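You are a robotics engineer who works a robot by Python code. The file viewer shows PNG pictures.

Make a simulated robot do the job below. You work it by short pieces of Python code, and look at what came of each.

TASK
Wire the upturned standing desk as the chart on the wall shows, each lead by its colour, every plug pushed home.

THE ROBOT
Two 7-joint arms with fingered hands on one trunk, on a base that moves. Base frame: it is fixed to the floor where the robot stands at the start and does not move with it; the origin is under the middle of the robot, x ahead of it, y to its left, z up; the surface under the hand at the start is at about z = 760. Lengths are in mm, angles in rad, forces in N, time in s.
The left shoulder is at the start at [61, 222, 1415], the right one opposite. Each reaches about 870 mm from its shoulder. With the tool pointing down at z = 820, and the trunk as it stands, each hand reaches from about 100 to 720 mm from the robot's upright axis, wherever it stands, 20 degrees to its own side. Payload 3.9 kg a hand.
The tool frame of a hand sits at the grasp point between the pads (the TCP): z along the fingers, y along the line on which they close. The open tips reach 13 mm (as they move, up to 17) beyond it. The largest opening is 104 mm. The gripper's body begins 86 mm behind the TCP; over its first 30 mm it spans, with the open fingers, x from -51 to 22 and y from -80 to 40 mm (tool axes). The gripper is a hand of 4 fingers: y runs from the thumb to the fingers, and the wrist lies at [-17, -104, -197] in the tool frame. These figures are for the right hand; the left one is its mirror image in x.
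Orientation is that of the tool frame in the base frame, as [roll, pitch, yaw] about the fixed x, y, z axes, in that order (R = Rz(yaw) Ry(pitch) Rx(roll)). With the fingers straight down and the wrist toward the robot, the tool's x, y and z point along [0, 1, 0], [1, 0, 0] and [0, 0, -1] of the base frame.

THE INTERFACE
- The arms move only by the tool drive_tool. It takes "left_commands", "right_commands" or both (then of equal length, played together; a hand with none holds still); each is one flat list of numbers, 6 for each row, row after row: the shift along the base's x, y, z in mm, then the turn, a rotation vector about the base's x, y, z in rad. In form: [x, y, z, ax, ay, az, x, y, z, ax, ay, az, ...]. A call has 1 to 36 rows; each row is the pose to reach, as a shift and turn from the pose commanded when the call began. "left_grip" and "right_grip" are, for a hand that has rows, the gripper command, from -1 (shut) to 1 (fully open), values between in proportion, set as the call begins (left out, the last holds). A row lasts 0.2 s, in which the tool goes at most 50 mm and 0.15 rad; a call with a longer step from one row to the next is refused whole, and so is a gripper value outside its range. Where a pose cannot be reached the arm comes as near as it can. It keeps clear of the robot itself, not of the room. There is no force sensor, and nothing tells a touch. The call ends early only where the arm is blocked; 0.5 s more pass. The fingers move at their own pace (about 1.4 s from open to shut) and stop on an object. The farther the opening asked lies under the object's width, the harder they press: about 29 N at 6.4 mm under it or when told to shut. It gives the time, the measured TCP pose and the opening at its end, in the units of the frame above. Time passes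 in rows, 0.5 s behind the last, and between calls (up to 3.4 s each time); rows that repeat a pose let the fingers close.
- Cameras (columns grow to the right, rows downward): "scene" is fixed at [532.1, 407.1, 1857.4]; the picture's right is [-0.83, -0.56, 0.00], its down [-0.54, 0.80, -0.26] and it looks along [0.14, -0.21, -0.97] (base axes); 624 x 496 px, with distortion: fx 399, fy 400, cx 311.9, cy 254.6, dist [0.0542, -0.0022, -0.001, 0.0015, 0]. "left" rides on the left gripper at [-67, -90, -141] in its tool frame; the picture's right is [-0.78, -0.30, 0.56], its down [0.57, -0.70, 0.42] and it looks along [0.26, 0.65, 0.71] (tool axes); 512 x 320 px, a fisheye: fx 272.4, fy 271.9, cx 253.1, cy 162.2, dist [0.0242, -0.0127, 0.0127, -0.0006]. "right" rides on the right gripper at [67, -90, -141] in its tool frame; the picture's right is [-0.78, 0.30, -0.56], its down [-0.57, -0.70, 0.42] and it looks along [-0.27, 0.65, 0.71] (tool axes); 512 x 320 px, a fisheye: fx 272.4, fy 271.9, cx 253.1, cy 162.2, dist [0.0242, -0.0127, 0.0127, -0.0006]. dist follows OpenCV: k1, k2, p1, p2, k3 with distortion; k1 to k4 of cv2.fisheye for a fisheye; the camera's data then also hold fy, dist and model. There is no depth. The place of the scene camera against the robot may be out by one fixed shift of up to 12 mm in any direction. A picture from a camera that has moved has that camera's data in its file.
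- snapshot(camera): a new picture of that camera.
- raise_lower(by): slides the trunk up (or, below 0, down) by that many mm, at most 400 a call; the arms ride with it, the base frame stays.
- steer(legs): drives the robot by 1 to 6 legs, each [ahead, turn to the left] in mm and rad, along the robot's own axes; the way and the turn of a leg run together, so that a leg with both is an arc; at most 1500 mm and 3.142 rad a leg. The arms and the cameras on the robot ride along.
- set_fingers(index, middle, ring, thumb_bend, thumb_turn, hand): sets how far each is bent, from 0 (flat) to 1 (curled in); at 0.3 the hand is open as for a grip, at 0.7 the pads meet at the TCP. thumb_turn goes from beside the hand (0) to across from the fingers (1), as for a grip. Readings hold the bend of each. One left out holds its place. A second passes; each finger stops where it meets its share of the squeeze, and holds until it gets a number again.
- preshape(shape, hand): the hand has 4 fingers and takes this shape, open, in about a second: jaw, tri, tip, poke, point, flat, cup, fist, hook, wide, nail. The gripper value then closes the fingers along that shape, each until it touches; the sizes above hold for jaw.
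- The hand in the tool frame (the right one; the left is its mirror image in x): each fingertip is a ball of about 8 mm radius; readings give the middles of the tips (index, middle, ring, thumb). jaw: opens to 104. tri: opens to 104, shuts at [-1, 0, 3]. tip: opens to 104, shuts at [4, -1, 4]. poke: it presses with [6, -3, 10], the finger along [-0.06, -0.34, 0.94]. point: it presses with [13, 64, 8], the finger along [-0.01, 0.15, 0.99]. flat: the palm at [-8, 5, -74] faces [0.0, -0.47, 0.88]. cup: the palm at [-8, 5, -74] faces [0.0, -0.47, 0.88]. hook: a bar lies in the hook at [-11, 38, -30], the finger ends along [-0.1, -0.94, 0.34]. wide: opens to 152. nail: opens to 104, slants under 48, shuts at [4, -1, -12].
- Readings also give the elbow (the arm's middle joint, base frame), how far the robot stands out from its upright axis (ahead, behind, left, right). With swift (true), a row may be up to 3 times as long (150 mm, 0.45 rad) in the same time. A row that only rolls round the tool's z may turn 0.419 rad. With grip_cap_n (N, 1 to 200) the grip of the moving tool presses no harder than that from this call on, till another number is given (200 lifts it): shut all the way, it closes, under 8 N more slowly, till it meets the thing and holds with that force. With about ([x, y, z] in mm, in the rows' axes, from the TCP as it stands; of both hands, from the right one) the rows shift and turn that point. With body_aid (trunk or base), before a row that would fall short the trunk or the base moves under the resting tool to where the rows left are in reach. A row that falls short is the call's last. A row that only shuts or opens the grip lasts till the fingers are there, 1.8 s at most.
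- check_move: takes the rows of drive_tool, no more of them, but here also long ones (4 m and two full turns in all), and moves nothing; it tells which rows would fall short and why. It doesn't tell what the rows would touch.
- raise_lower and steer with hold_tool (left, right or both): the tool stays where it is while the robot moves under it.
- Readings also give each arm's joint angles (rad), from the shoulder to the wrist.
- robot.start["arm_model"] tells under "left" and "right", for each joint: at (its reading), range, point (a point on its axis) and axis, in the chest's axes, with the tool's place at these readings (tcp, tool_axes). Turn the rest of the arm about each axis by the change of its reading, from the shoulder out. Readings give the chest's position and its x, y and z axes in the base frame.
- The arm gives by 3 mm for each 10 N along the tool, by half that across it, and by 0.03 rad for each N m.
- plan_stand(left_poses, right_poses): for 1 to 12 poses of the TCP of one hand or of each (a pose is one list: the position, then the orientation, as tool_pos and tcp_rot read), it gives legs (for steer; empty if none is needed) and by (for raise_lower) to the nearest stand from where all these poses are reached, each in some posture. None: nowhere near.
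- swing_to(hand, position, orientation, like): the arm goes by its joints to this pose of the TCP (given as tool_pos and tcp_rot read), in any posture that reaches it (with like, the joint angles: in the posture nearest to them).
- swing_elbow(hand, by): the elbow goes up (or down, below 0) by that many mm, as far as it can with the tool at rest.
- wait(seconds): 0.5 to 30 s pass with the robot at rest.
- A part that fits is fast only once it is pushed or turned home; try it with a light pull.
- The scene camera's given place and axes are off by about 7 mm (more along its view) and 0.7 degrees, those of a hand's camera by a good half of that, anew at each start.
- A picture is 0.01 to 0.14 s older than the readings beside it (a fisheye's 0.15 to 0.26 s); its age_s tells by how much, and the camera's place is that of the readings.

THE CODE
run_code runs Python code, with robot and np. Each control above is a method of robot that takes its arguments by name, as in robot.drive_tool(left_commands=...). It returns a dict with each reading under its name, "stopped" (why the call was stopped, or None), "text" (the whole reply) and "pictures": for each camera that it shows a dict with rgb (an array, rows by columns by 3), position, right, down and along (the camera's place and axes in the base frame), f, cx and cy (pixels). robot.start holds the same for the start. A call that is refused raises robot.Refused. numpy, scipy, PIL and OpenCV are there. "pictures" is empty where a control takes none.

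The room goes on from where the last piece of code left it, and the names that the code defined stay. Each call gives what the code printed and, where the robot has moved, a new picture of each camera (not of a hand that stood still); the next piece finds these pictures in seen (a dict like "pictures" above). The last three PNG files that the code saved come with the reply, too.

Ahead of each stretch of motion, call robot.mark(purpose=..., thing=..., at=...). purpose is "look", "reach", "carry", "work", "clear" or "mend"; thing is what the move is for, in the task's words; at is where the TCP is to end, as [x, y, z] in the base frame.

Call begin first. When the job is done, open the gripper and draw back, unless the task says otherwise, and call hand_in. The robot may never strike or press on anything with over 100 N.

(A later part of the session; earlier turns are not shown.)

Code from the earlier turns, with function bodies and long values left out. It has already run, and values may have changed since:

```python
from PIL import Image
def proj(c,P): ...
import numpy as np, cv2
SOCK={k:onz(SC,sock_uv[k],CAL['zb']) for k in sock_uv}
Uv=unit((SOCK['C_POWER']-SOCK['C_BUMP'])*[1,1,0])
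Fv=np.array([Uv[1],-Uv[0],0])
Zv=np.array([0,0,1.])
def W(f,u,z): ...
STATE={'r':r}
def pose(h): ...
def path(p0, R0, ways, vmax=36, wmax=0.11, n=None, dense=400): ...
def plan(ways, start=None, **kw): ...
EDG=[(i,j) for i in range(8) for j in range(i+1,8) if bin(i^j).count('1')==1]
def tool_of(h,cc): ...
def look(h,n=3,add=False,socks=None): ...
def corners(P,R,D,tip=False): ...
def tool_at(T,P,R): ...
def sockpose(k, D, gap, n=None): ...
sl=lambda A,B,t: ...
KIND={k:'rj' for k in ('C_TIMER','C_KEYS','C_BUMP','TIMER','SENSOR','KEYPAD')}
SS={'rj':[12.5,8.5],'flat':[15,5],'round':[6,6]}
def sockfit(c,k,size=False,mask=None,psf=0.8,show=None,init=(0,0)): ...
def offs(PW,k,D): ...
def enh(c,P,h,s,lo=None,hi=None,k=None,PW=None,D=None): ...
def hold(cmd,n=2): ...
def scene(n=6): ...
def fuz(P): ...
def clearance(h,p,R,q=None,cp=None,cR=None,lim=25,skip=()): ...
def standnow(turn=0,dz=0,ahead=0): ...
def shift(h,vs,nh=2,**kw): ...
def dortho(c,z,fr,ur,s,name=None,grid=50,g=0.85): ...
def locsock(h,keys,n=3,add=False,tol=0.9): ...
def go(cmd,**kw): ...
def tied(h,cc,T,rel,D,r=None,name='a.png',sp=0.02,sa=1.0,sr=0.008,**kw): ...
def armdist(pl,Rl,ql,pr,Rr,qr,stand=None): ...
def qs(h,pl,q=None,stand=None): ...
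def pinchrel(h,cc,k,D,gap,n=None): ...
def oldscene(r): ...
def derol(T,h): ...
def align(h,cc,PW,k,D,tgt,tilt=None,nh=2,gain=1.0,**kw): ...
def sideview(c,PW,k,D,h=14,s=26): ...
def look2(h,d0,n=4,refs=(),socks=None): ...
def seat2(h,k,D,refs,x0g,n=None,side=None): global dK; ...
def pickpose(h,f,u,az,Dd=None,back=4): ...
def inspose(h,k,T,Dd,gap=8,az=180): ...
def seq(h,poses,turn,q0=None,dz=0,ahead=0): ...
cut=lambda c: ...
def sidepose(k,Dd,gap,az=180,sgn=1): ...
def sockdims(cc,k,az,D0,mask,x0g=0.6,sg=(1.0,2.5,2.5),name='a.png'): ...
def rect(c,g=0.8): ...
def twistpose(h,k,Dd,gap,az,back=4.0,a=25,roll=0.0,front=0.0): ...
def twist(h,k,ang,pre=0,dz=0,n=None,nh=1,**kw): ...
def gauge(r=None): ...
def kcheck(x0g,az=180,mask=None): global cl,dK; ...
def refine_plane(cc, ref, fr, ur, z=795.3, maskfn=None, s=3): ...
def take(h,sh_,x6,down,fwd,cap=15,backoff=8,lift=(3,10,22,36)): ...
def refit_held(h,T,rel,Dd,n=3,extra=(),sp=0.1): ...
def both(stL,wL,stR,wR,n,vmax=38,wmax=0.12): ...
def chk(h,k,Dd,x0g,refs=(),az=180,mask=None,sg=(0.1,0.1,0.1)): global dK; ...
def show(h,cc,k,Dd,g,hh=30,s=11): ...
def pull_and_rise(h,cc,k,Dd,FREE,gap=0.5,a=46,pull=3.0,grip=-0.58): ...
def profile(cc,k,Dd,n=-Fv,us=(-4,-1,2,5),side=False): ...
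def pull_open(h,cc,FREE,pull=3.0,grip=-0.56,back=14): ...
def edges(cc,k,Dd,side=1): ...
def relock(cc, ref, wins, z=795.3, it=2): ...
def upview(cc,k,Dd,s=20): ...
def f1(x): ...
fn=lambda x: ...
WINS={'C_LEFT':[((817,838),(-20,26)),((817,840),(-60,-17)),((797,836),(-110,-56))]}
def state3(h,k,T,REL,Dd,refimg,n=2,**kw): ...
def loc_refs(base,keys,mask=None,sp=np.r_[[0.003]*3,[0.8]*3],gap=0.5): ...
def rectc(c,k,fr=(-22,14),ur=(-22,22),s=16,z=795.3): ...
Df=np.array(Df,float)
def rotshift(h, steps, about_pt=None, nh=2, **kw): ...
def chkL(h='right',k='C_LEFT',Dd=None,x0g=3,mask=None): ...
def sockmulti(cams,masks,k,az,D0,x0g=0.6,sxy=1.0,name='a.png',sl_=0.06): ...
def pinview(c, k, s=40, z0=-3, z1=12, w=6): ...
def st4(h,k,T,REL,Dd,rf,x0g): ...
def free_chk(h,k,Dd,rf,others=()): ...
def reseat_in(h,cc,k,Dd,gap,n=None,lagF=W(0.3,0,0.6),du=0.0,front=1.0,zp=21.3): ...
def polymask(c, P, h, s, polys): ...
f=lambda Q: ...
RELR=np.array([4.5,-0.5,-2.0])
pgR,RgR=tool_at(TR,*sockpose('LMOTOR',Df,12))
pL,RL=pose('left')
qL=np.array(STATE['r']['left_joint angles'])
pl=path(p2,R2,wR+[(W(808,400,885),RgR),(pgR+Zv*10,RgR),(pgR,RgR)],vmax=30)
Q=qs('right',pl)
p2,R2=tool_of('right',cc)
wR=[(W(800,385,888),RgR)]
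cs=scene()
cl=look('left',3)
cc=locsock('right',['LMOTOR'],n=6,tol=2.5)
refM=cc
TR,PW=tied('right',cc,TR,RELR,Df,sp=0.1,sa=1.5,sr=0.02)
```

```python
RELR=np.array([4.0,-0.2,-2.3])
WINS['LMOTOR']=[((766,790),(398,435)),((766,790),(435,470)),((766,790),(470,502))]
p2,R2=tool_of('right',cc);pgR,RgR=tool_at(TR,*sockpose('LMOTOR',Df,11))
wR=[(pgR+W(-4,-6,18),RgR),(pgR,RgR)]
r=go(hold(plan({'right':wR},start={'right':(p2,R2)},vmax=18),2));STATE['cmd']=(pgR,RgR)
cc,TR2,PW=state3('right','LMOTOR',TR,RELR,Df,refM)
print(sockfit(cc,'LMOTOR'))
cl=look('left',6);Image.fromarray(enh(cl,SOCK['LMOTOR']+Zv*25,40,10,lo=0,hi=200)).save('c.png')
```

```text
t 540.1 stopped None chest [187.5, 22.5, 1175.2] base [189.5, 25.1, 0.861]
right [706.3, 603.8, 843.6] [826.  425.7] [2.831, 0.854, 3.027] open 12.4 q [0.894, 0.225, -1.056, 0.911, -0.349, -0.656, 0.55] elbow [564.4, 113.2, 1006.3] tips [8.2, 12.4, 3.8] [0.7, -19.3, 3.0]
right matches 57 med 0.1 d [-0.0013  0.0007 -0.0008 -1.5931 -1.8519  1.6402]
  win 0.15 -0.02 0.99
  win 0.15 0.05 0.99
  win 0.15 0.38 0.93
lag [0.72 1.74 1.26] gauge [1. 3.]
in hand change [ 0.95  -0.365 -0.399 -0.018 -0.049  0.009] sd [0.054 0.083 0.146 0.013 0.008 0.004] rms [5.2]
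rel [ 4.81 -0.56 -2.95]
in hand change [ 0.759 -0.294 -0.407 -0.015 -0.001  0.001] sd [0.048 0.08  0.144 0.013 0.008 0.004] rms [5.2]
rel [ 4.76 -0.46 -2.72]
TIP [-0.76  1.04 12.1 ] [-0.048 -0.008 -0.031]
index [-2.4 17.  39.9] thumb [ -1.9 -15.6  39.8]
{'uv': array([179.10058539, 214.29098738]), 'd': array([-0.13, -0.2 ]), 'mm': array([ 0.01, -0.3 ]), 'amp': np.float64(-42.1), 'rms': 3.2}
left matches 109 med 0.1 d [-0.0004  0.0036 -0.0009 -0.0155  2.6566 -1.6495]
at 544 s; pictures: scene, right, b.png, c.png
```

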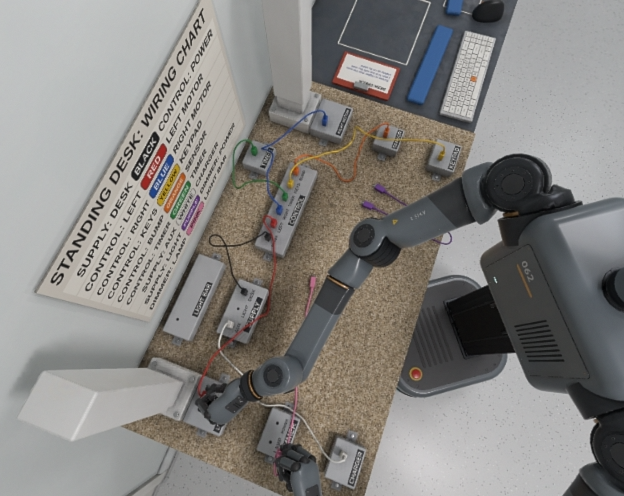

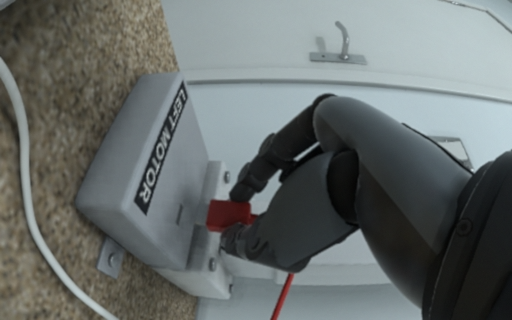

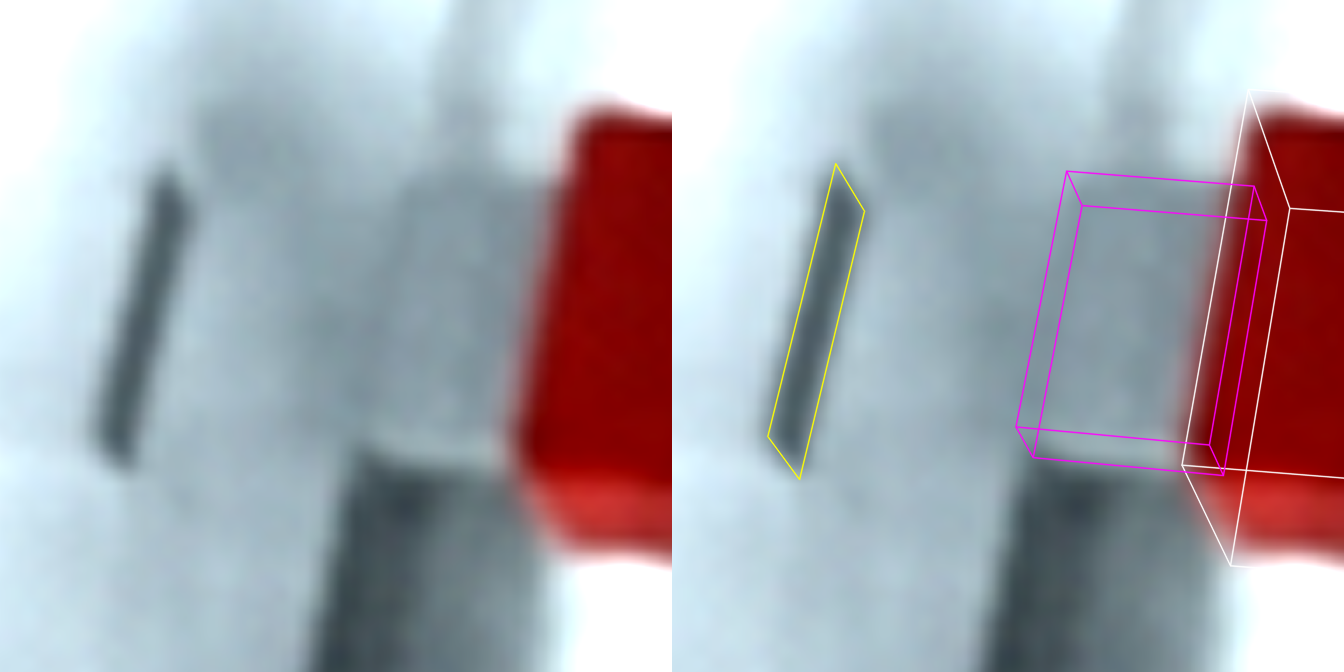

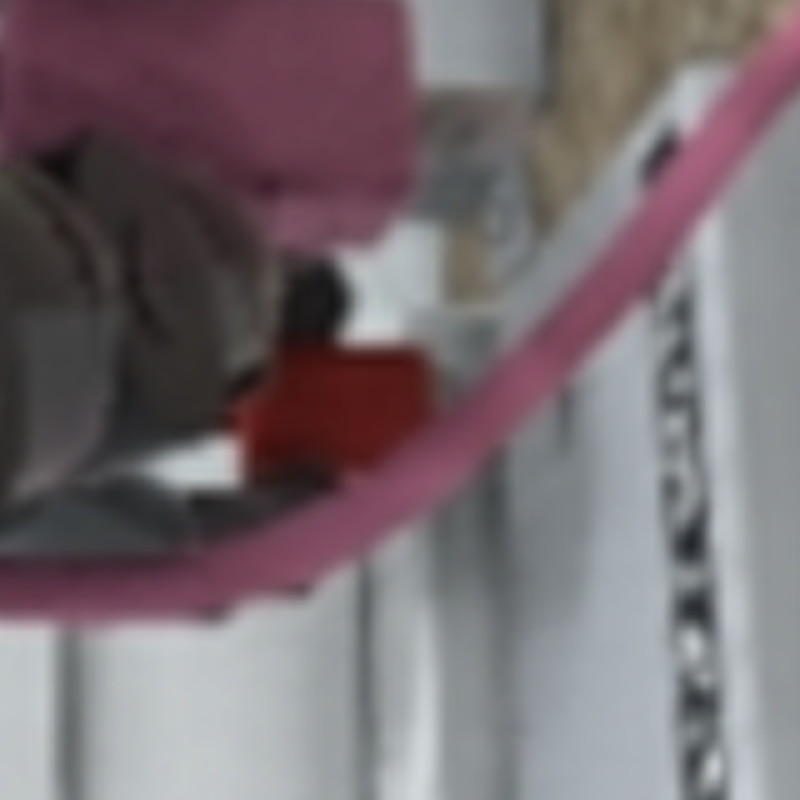

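```python
cl=look('left',12);cl=relock(cl,refM,WINS['LMOTOR'])
Pm=SOCK['LMOTOR']+Zv*25
im=enh(cl,Pm,40,10,lo=0,hi=200);Image.fromarray(im).save('c.png')
rgb=cl['rgb'].astype(float)
pink=(rgb[...,0]>rgb[...,1]+18)&(rgb[...,2]>rgb[...,1]+8)
mk=~cv2.dilate(pink.astype(np.uint8),np.ones((3,3),np.uint8)).astype(bool)
mk&=~polymask(cl,Pm,40,10,[[(0,100),(300,240),(365,250),(365,330),(290,345),(235,410),(235,455),(345,455),(345,520),(0,640)]])
Tn=TR2
for i in range(3): Tn,PW2=tied('right',cc,Tn,RELR,Df,sa=2,sp=0.1,sr=0.02,extra=[(cl,mk)])
print('TIP',*offs(PW2,'LMOTOR',Df))
```

```text
left matches 110 med 0.1 d [-0.0002  0.0036 -0.001  -0.0103  2.7013 -1.6433]
  win 0.78 0.18 0.48
  win 0.22 -0.12 0.61
  win -0.15 0.25 0.49
in hand change [ 0.798 -0.474 -0.77  -0.019  0.015 -0.008] sd [0.049 0.073 0.13  0.012 0.008 0.004] rms [5.0, 8.9]
rel [ 4.85 -0.58 -3.01]
in hand change [ 0.916 -0.553 -0.896 -0.006 -0.006  0.002] sd [0.05  0.07  0.129 0.014 0.008 0.004] rms [5.1, 8.1]
rel [ 4.9  -0.75 -3.23]
in hand change [ 0.839 -0.471 -0.735 -0.017  0.005 -0.   ] sd [0.049 0.071 0.131 0.013 0.008 0.004] rms [5.0, 8.7]
rel [ 4.86 -0.62 -3.02]
TIP [-0.08  1.38 12.02] [-0.034 -0.002 -0.034]
at 548 s; pictures: c.png, a.png
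```

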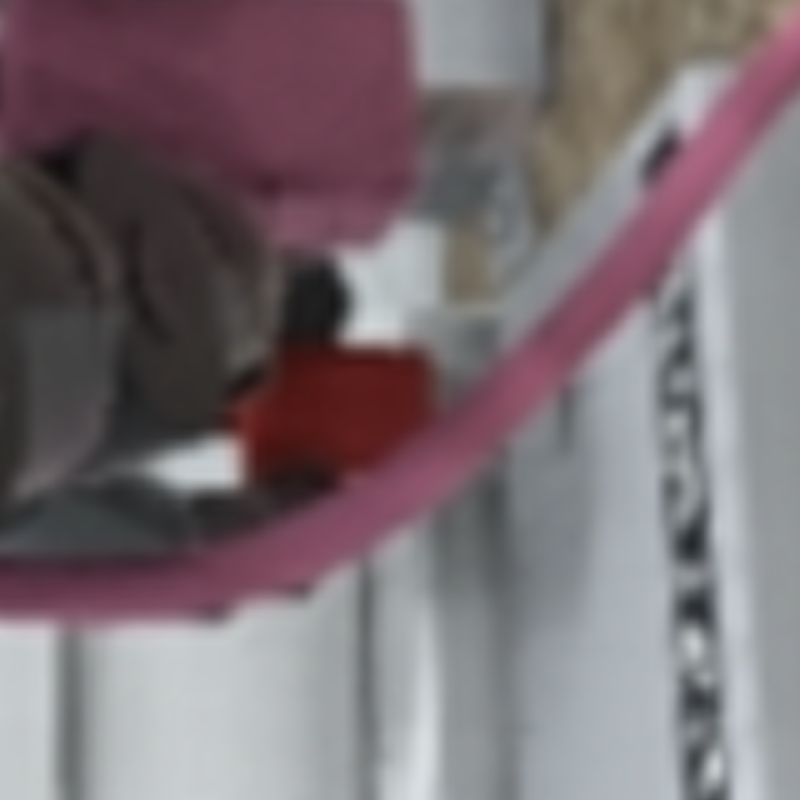

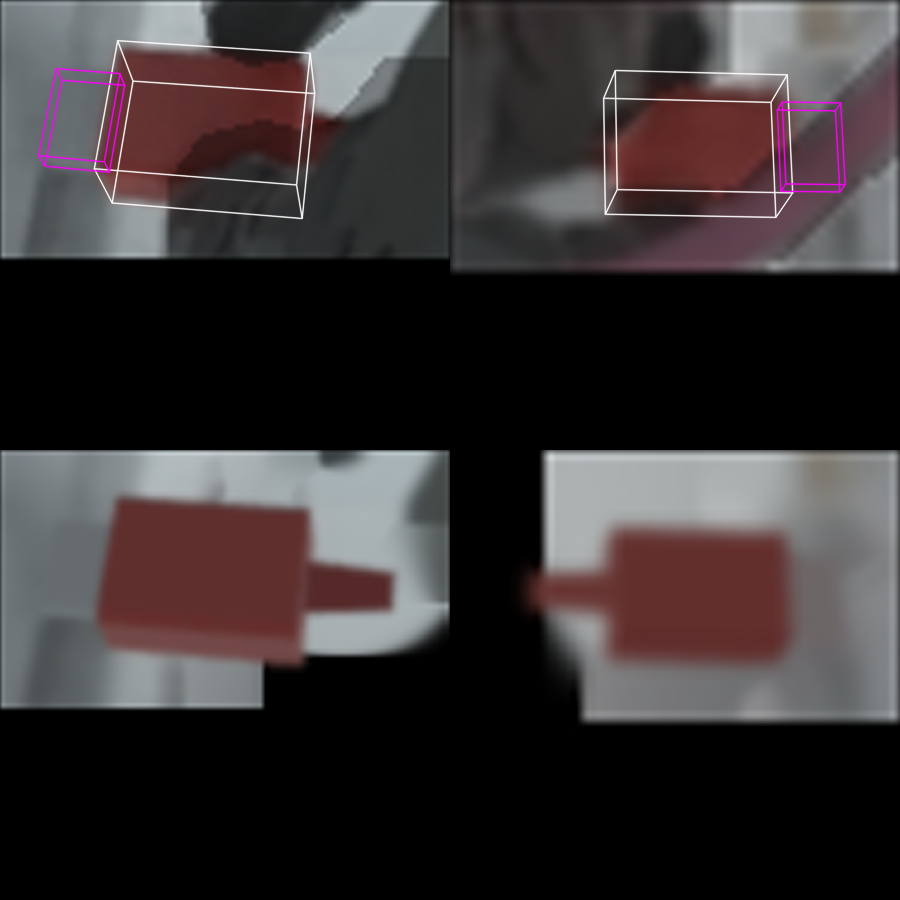

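```python
def ovl(c,P,h,s,k,PW,D,lo=0,hi=200):
    u,v=proj(c,P);im=enh(c,P,h,s,lo=lo,hi=hi);f=lambda Q:tuple((((proj(c,Q)-[u-h,v-h])*s)*16).astype(int))
    a,b=SS[KIND[k]];Q=[SOCK[k]+Uv*i*a/2+Fv*j*b/2 for i,j in ((-1,-1),(1,-1),(1,1),(-1,1))]
    for i in range(4): cv2.line(im,f(Q[i]),f(Q[(i+1)%4]),(255,255,0),1,cv2.LINE_AA,4)
    for tip in (False,True):
        Q=corners(*PW,D,tip)
        for i,j in EDG: cv2.line(im,f(Q[i]),f(Q[j]),(255,0,255) if tip else (255,255,255),1,cv2.LINE_AA,4)
    return im,f
im,f=ovl(cl,SOCK['LMOTOR']+W(-20,20,8),48,10,'LMOTOR',PW2,Df)
Lb=[W(769.8,402.6,795.3),W(785.2,402.6,795.3),W(785.2,497,795.3),W(769.8,497,795.3)]
for i in range(4): cv2.line(im,f(Lb[i]),f(Lb[(i+1)%4]),(0,255,255),1,cv2.LINE_AA,4)
Image.fromarray(im).save('a.png')
Image.fromarray(np.hstack([rectc(refM,'LMOTOR',fr=(-70,20),ur=(-35,85),s=6),rectc(cl,'LMOTOR',fr=(-70,20),ur=(-35,85),s=6)])).save('b.png')
```

```text
at 548 s; pictures: a.png, b.png
```

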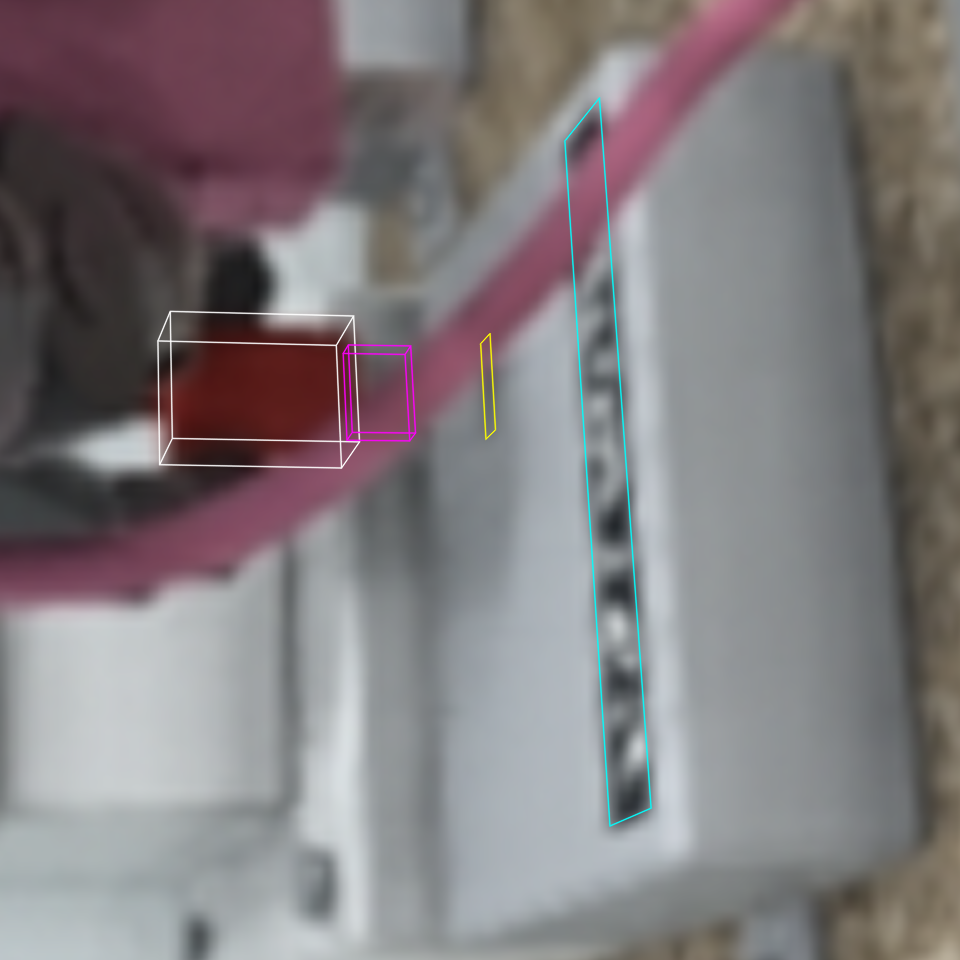

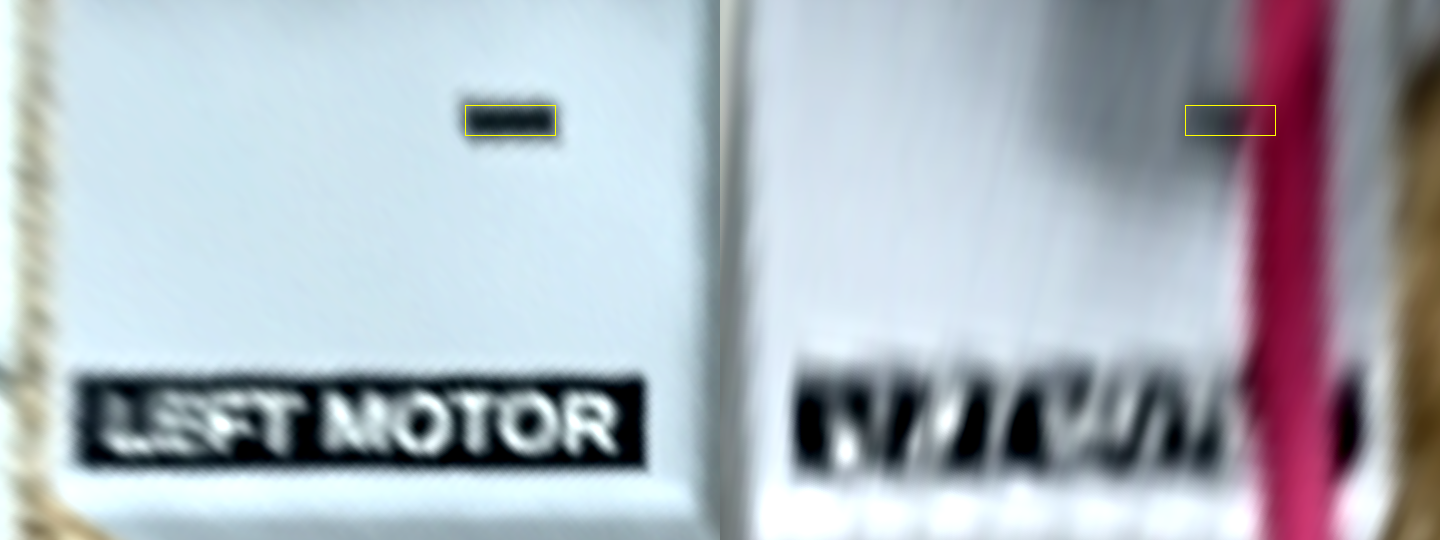

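```python
robot.mark(purpose='work',thing='red plug into LEFT MOTOR',at=[float(v) for v in pgR-Zv*20])
TR=Tn;RELR=np.array([4.8,-0.55,-3.0])
r=align('right',cc,PW2,'LMOTOR',Df,(-0.5,-0.2,2.6),tilt=(-0.015,-0.002,-0.03))
cc,TR2,PW=state3('right','LMOTOR',TR,RELR,Df,refM)
cl=look('left',8);cl=relock(cl,refM,WINS['LMOTOR'])
im,f=ovl(cl,SOCK['LMOTOR']+W(0,0,14),24,18,'LMOTOR',PW,Df);Image.fromarray(im).save('a.png')
```

```text
move [-0.88 -1.6  -9.44] turn [ 0.002 -0.015 -0.03 ]
t 548.4 stopped None chest [187.5, 22.4, 1175.2] base [189.5, 25.1, 0.861]
right [703.7, 602.2, 833.3] [823.1 424.7] [2.824, 0.869, 2.991] open 13.0 q [0.888, 0.195, -1.063, 0.866, -0.41, -0.672, 0.604] elbow [559.0, 118.5, 1001.8] tips [8.2, 12.4, 3.8] [0.9, -17.6, 3.5]
right matches 58 med 0.11 d [-0.0002  0.0016 -0.0006 -0.5736 -0.5969  2.1374]
  win 0.05 -0.08 0.99
  win 0.02 -0.12 0.99
  win 0.05 0.25 0.92
lag [0.22 1.69 1.7 ] gauge [1. 1.]
in hand change [ 0.337  0.226 -0.238 -0.005 -0.043 -0.003] sd [0.052 0.088 0.153 0.014 0.008 0.004] rms [4.8]
rel [ 4.99 -0.29 -3.46]
in hand change [ 0.172  0.398 -0.146  0.013 -0.014  0.005] sd [0.047 0.089 0.156 0.014 0.007 0.004] rms [4.8]
rel [ 4.93 -0.22 -3.21]
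TIP [-2.1 -0.   2.8] [-0.075 -0.004  0.01 ]
index [-3.3 15.4 30.9] thumb [ -3.2 -15.5  30.7]
left matches 107 med 0.1 d [ 0.      0.0035 -0.0009  0.0364  2.7501 -1.7415]
  win 0.95 0.12 0.51
  win 0.38 -0.18 0.6
  win -0.15 0.22 0.48
at 549 s; pictures: scene, right, b.png, a.png
```

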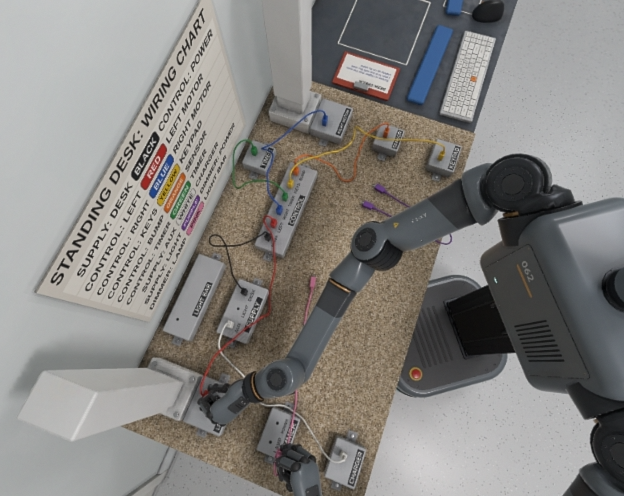

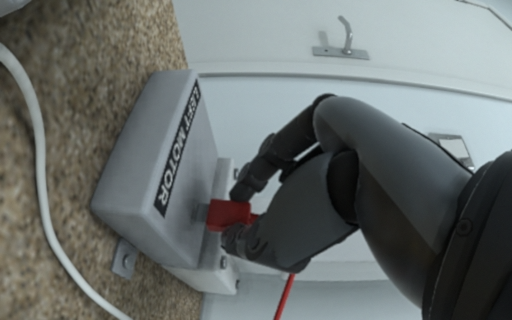

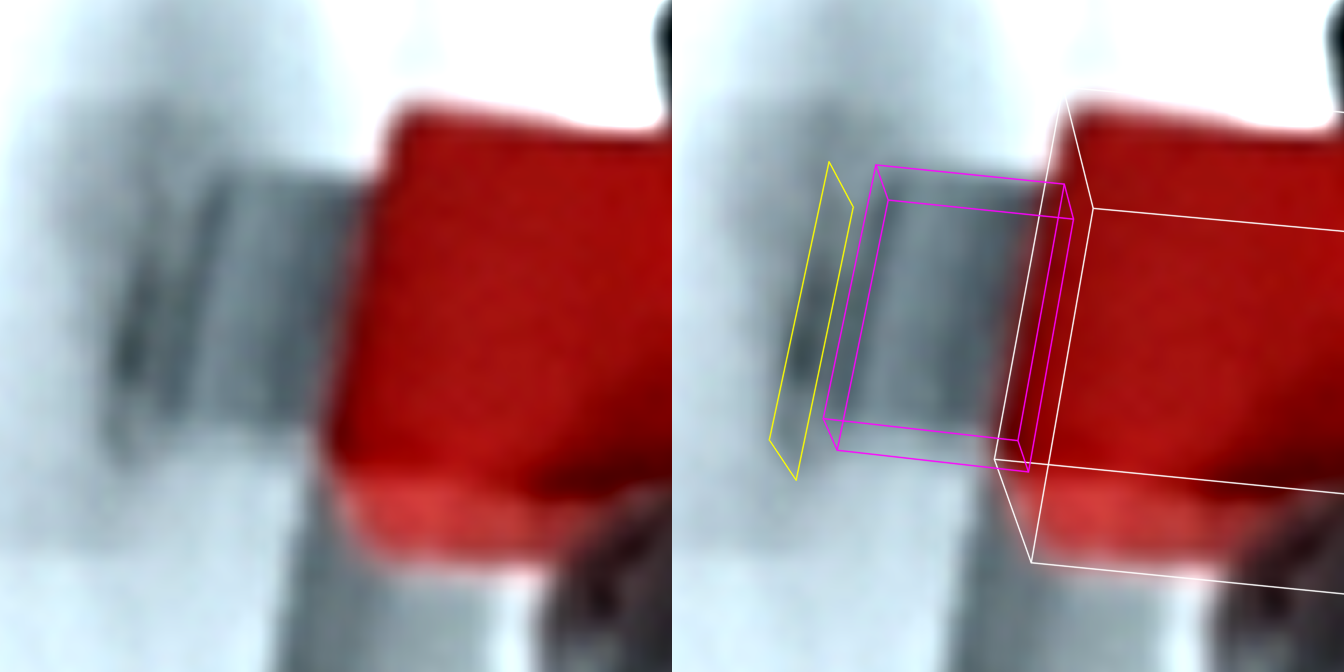

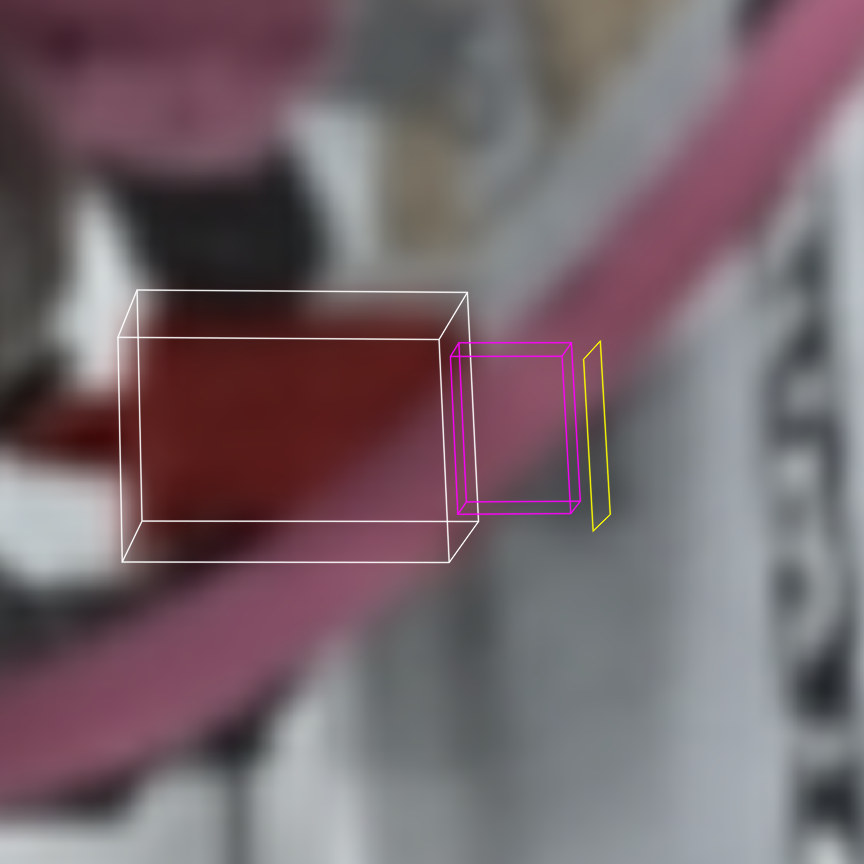

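```python
r=shift('right',[W(0.5,-0.7,-1.5),W(0.5,-0.9,-4),W(0.6,-1.3,-6.5)],nh=2)
cc,TR2,PW=state3('right','LMOTOR',TR,RELR,Df,refM)
```

```text
t 550.2 stopped None chest [187.0, 22.2, 1175.2] base [189.5, 25.1, 0.861]
right [705.0, 601.4, 827.7] [824.2 423.6] [2.823, 0.871, 2.992] open 12.7 q [0.885, 0.192, -1.066, 0.845, -0.429, -0.656, 0.625] elbow [556.1, 118.1, 1003.2] tips [8.7, 13.6, 5.0] [-0.6, -17.1, 2.8]
right matches 54 med 0.13 d [-0.0004  0.0018 -0.0003 -0.3801 -0.4381  2.0612]
  win 0.05 -0.12 0.99
  win -0.08 -0.12 0.98
  win 0.15 0.42 0.92
lag [0.4  1.74 2.76] gauge [-4.  0.]
in hand change [-0.128 -0.262 -0.34   0.003 -0.062  0.029] sd [0.049 0.084 0.144 0.014 0.007 0.004] rms [3.9]
rel [ 4.43 -0.95 -3.62]
in hand change [-0.391 -0.297 -0.43  -0.004 -0.004  0.002] sd [0.041 0.084 0.141 0.014 0.007 0.004] rms [3.9]
rel [ 4.39 -0.84 -3.45]
TIP [-0.64 -0.67 -1.74] [-0.083 -0.032  0.009]
index [-1.7 15.4 24.6] thumb [ -2.  -16.6  26.9]
at 550 s; pictures: scene, right, b.png
```

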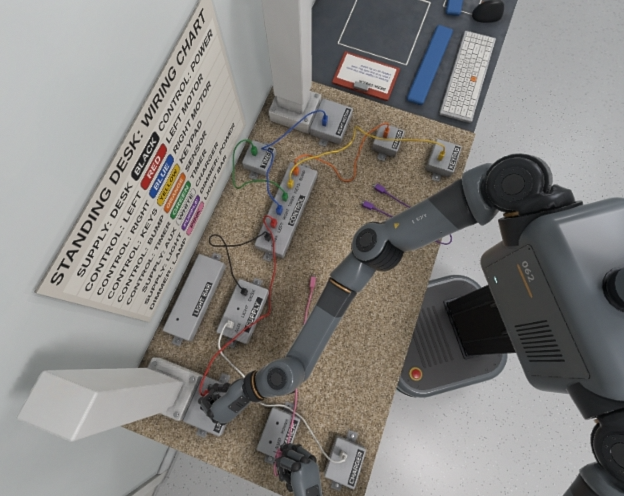

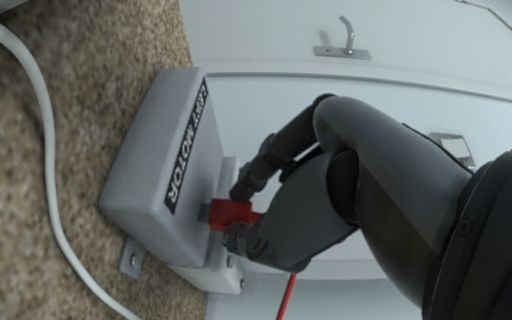

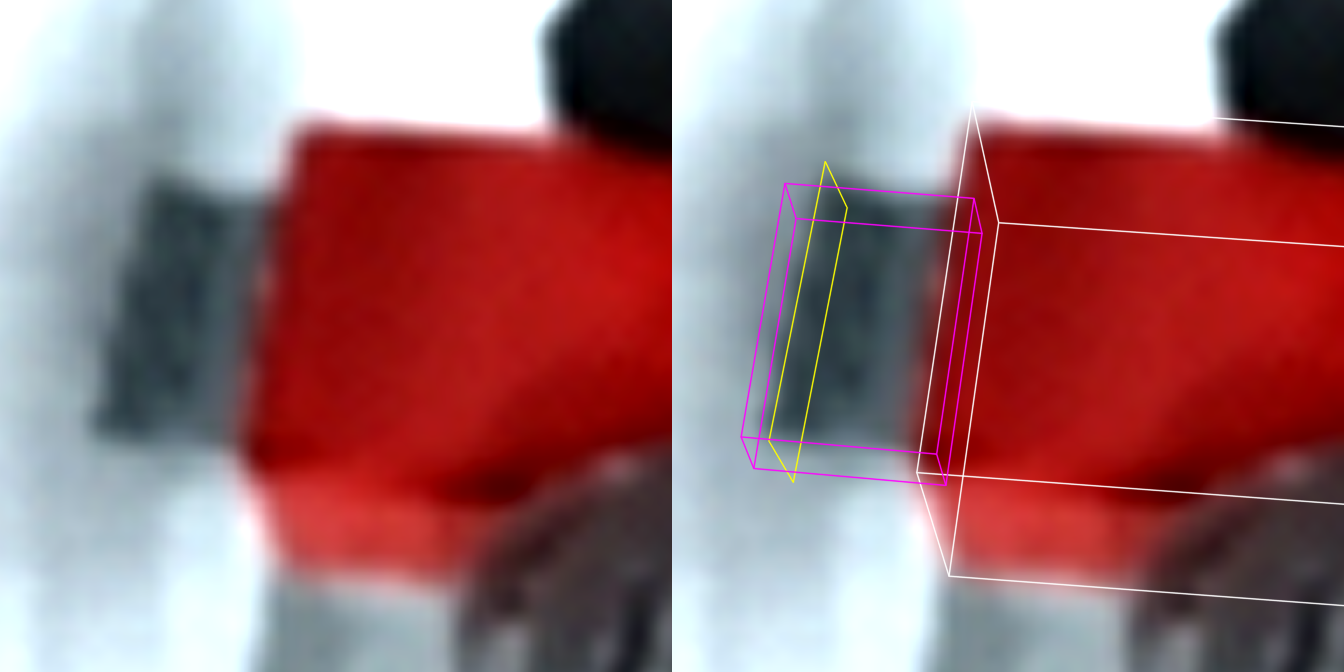

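```python
r=shift('right',[W(-0.3,-1.0,-2.2),W(-0.4,-2.0,-4.6),W(-0.4,-2.8,-7)],nh=2,grip_cap_n=17)
cc,x=st4('right','LMOTOR',TR,RELR,Df,refM,5)
```

```text
t 551.6 stopped None chest [186.1, 22.4, 1174.8] base [189.5, 25.1, 0.861]
right [704.3, 599.3, 825.6] [823.  421.7] [2.816, 0.87, 2.992] open 11.1 q [0.876, 0.192, -1.066, 0.841, -0.456, -0.646, 0.648] elbow [556.1, 117.2, 1002.2] tips [8.7, 13.6, 5.0] [-1.2, -16.0, 2.8]
right matches 52 med 0.1 d [-0.0007  0.0034  0.0006 -1.4503 -1.1463  1.3688]
  win 0.15 -0.12 0.99
  win 0.12 0.08 0.97
  win 0.15 0.08 0.9
gap 5.51 rest [ 0.141  0.159 -0.015  0.035 -0.023] dims [26.9 19.3 12.8] sd [0.07 0.15 0.09 0.01 0.   0.02 0.08 0.07 0.09] rms 3.3
index [-3.9 15.  21.5] thumb [ -3.4 -16.2  24.2]
lag [-1.28  4.07  6.51] gauge [-12.  -4.]
at 552 s; pictures: scene, right, a.png, b.png
```

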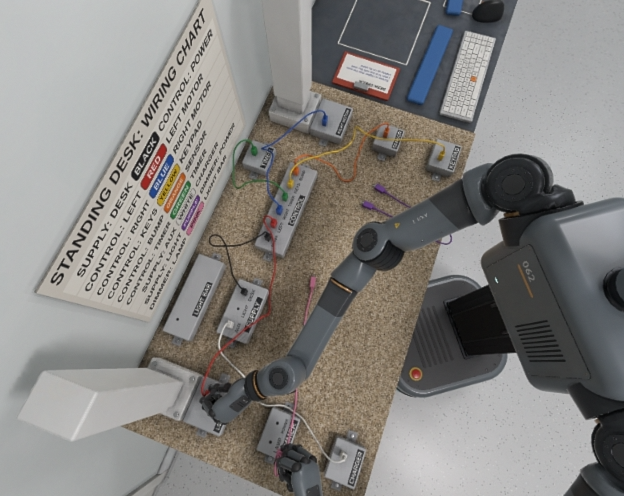

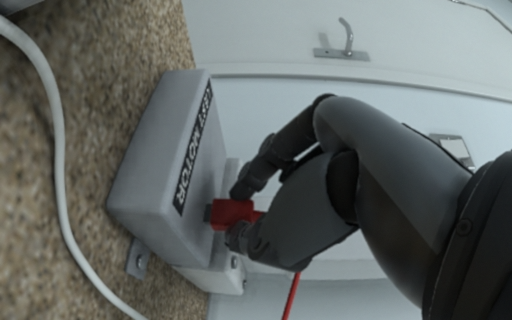

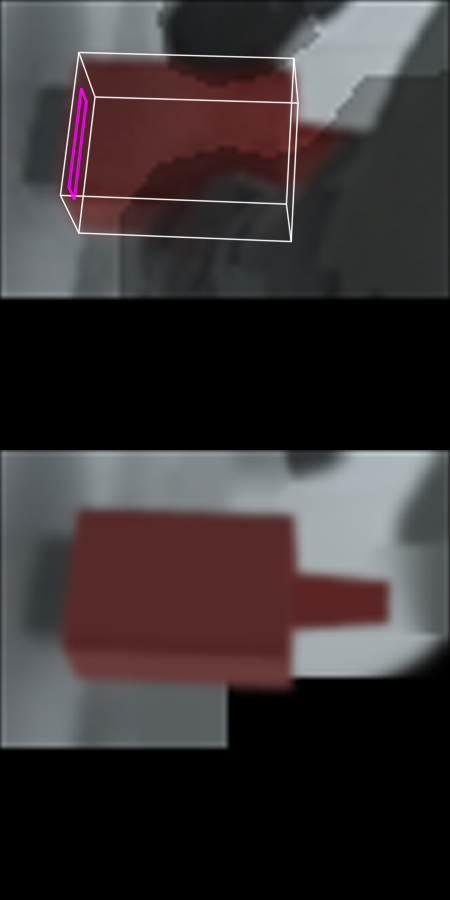

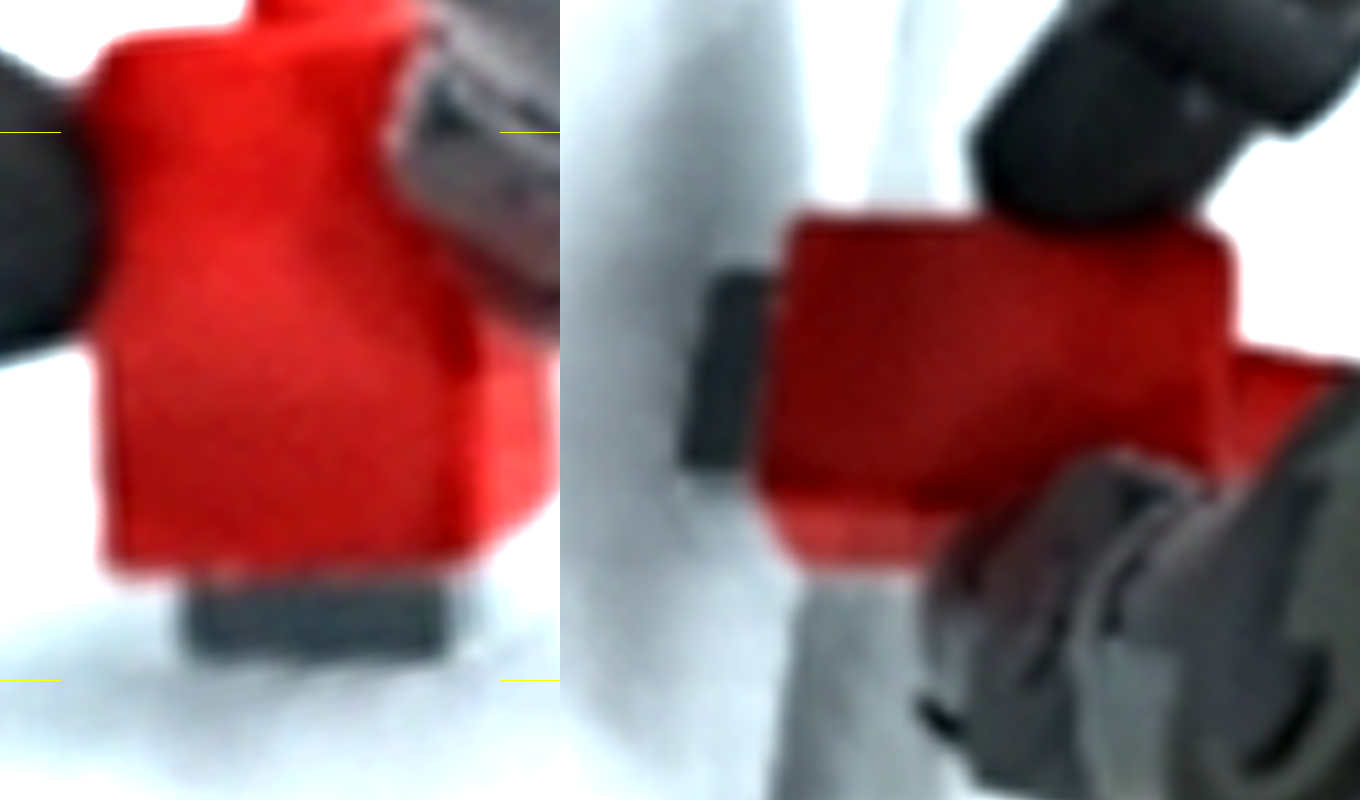

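```python
import inspect
cc,x=st4('right','LMOTOR',TR,RELR,Df,refM,5.5)
```

```text
right matches 52 med 0.1 d [-0.0005  0.0033  0.0007 -1.4251 -1.1041  1.3817]
  win 0.15 -0.12 0.99
  win 0.12 0.08 0.97
  win 0.18 0.08 0.9
gap 5.57 rest [-0.008  0.171 -0.004  0.025 -0.032] dims [26.8 19.3 12.9] sd [0.06 0.15 0.09 0.01 0.   0.02 0.07 0.07 0.09] rms 3.3
index [-3.9 15.  21.5] thumb [ -3.4 -16.2  24.2]
lag [-1.3   4.03  6.49] gauge [-12.  -4.]
at 552 s; pictures: a.png, b.png
```

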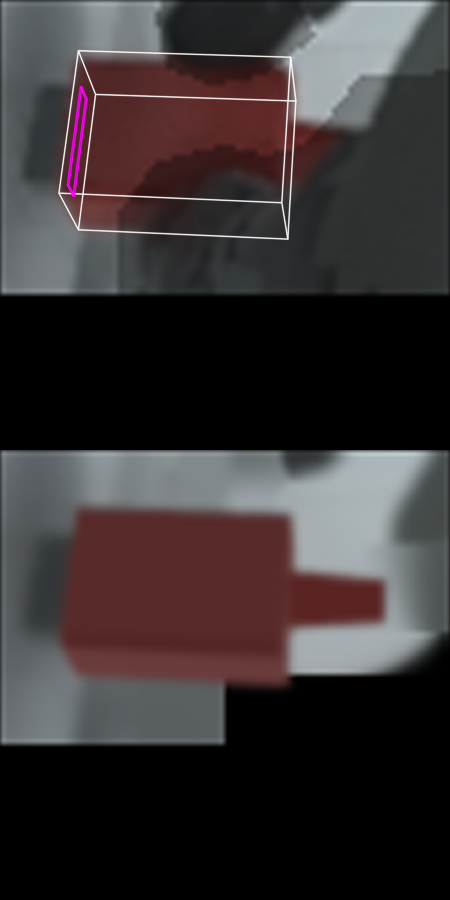

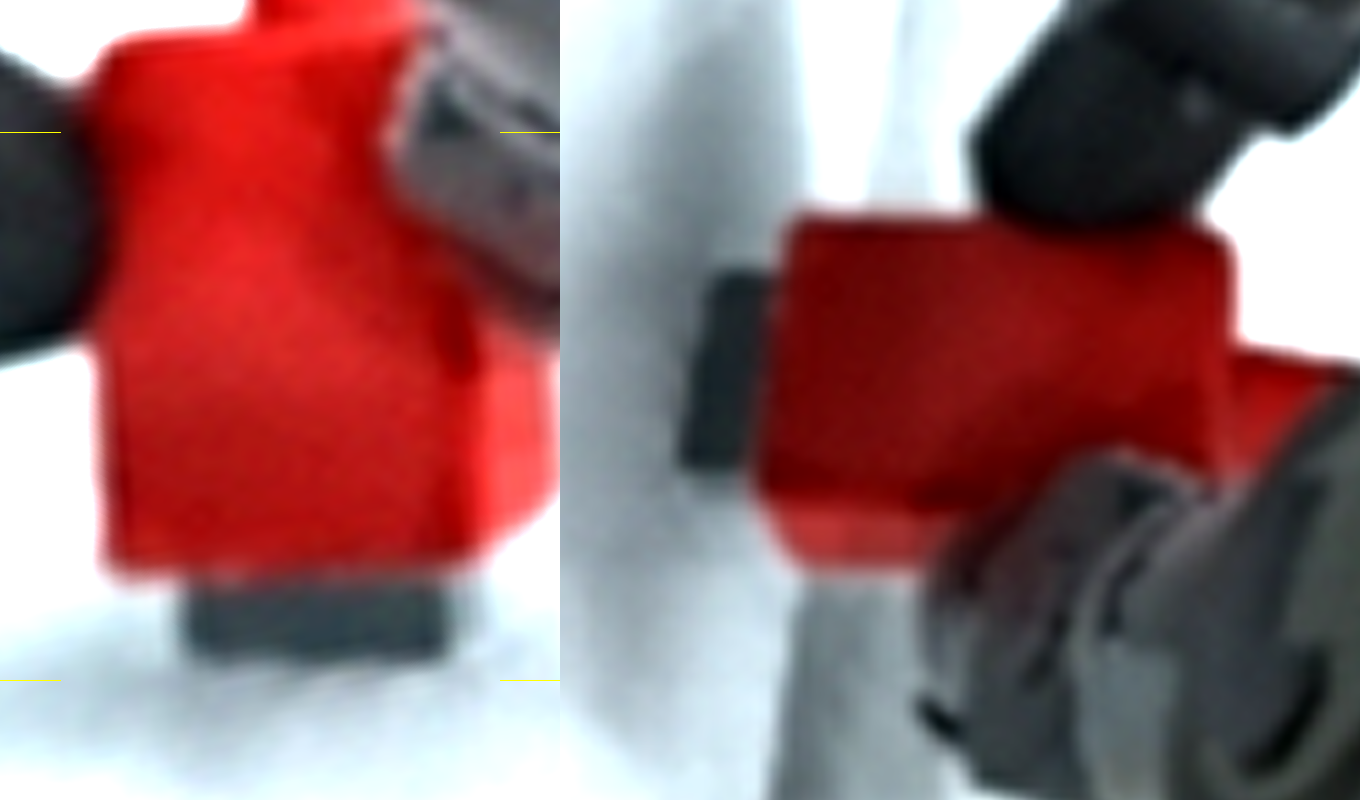

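```python
robot.mark(purpose='work',thing='red plug into the left motor socket',at=(STATE['cmd'][0]-Zv*5).tolist())
r=shift('right',[W(0,-1.2,-2),W(0,-2.5,-4)],nh=1)
cc,x=st4('right','LMOTOR',TR,RELR,Df,refM,3.5)
```

```text
t 552.5 stopped None chest [188.8, 21.4, 1173.9] base [189.5, 25.1, 0.861]
right [704.2, 596.8, 819.6] [822.3 419.3] [2.814, 0.871, 2.987] open 11.0 q [0.866, 0.197, -1.068, 0.843, -0.469, -0.642, 0.66] elbow [557.9, 117.9, 998.0] tips [8.7, 13.6, 5.0] [-0.6, -13.7, 2.2]
right matches 52 med 0.1 d [ 0.0008  0.003   0.0001 -0.5582 -0.8614  1.0653]
  win -0.15 -0.12 0.97
  win -0.15 -0.15 0.93
  win 0.08 -0.12 0.88
gap 1.99 rest [ 0.318 -0.084  0.011 -0.062  0.018] dims [26.9 19.4 12.9] sd [0.07 0.16 0.09 0.01 0.   0.02 0.08 0.07 0.09] rms 4.1
index [-4.8 11.3 17. ] thumb [ -4.9 -17.5  20.1]
lag [-2.26  2.87  6.01] gauge [-6. -4.]
at 552 s; pictures: scene, right, a.png, b.png
```

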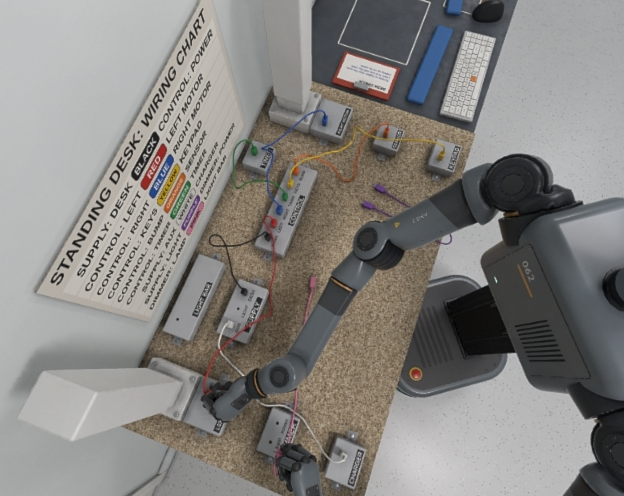

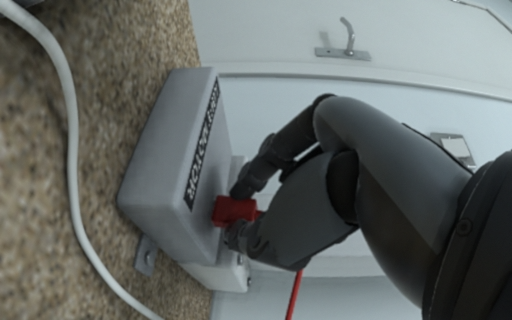

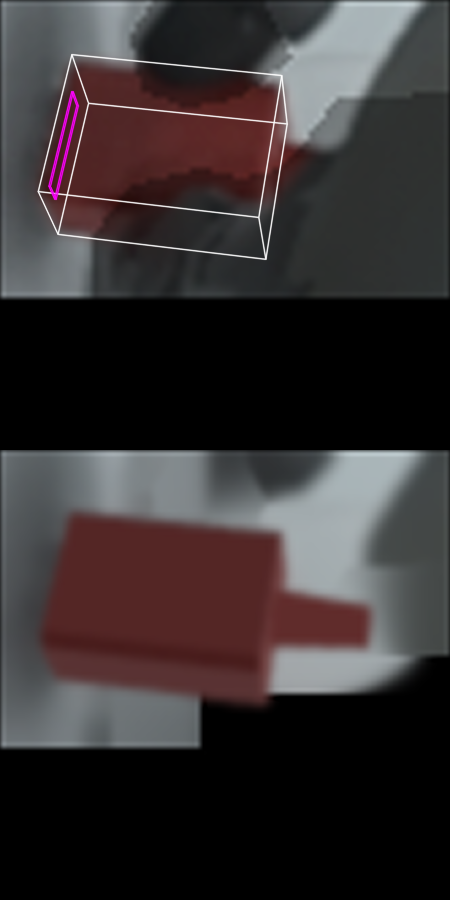

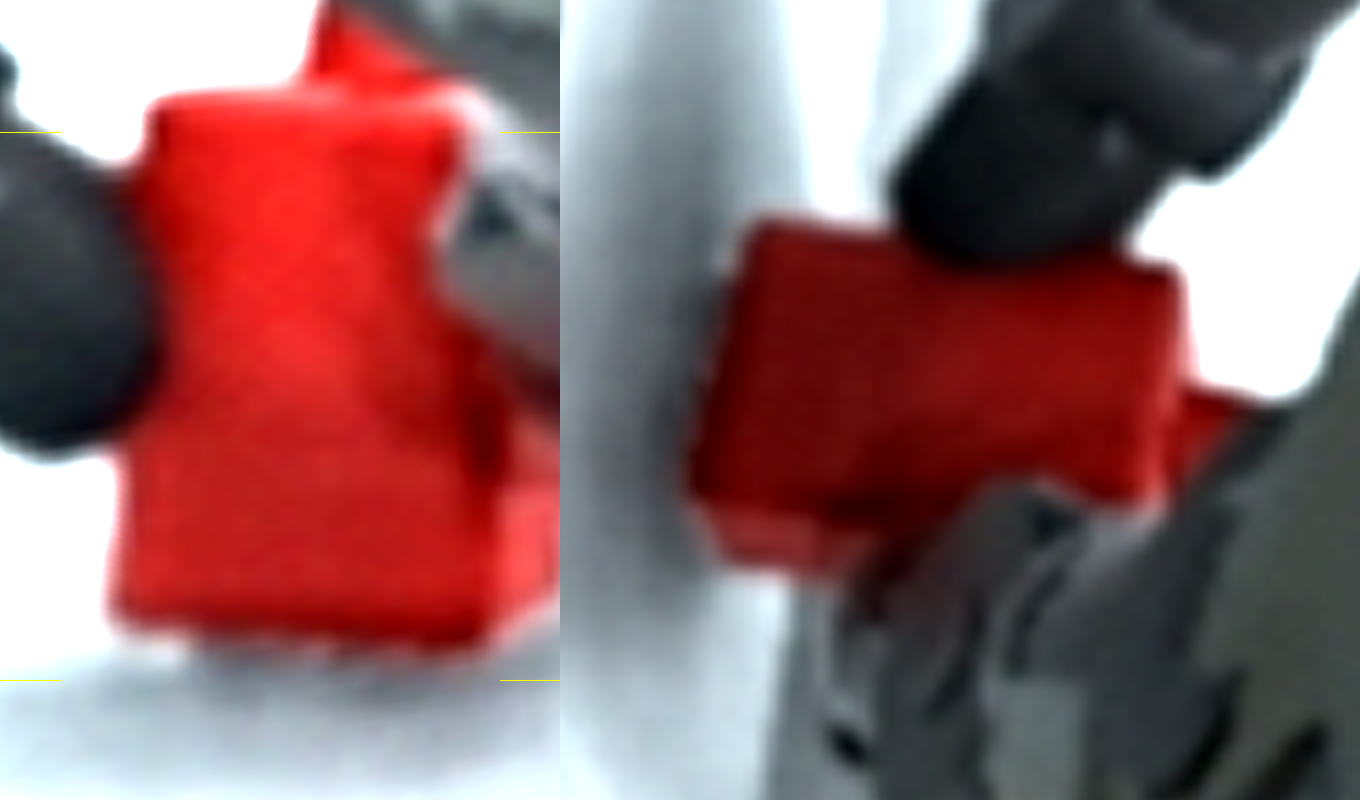

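```python
r=shift('right',[W(0.5,0.5,-2),W(0.8,0.4,-4.5)],nh=1)
cc,x=st4('right','LMOTOR',TR,RELR,Df,refM,0.8)
```

```text
t 553.2 stopped None chest [186.4, 21.2, 1173.9] base [189.5, 25.1, 0.861]
right [704.0, 598.1, 817.8] [822.4 420.6] [2.814, 0.872, 2.988] open 10.8 q [0.869, 0.185, -1.07, 0.819, -0.483, -0.634, 0.675] elbow [555.3, 115.8, 995.7] tips [8.7, 13.6, 5.0] [-0.7, -13.5, 2.6]
right matches 50 med 0.11 d [-0.0008  0.0026 -0.0006 -1.1028 -0.4831  1.8687]
  win -0.12 -0.12 0.97
  win -0.08 -0.18 0.92
  win 0.05 -0.15 0.85
gap 0.49 rest [ 0.092 -0.095  0.01  -0.003 -0.014] dims [26.8 19.4 12.9] sd [0.07 0.16 0.1  0.01 0.   0.02 0.08 0.07 0.09] rms 4.6
index [-4.2 11.7 14.2] thumb [ -4.  -16.9  17.3]
lag [-2.44  2.9   7.79] gauge [-17. -11.]
at 553 s; pictures: scene, a.png, b.png
```

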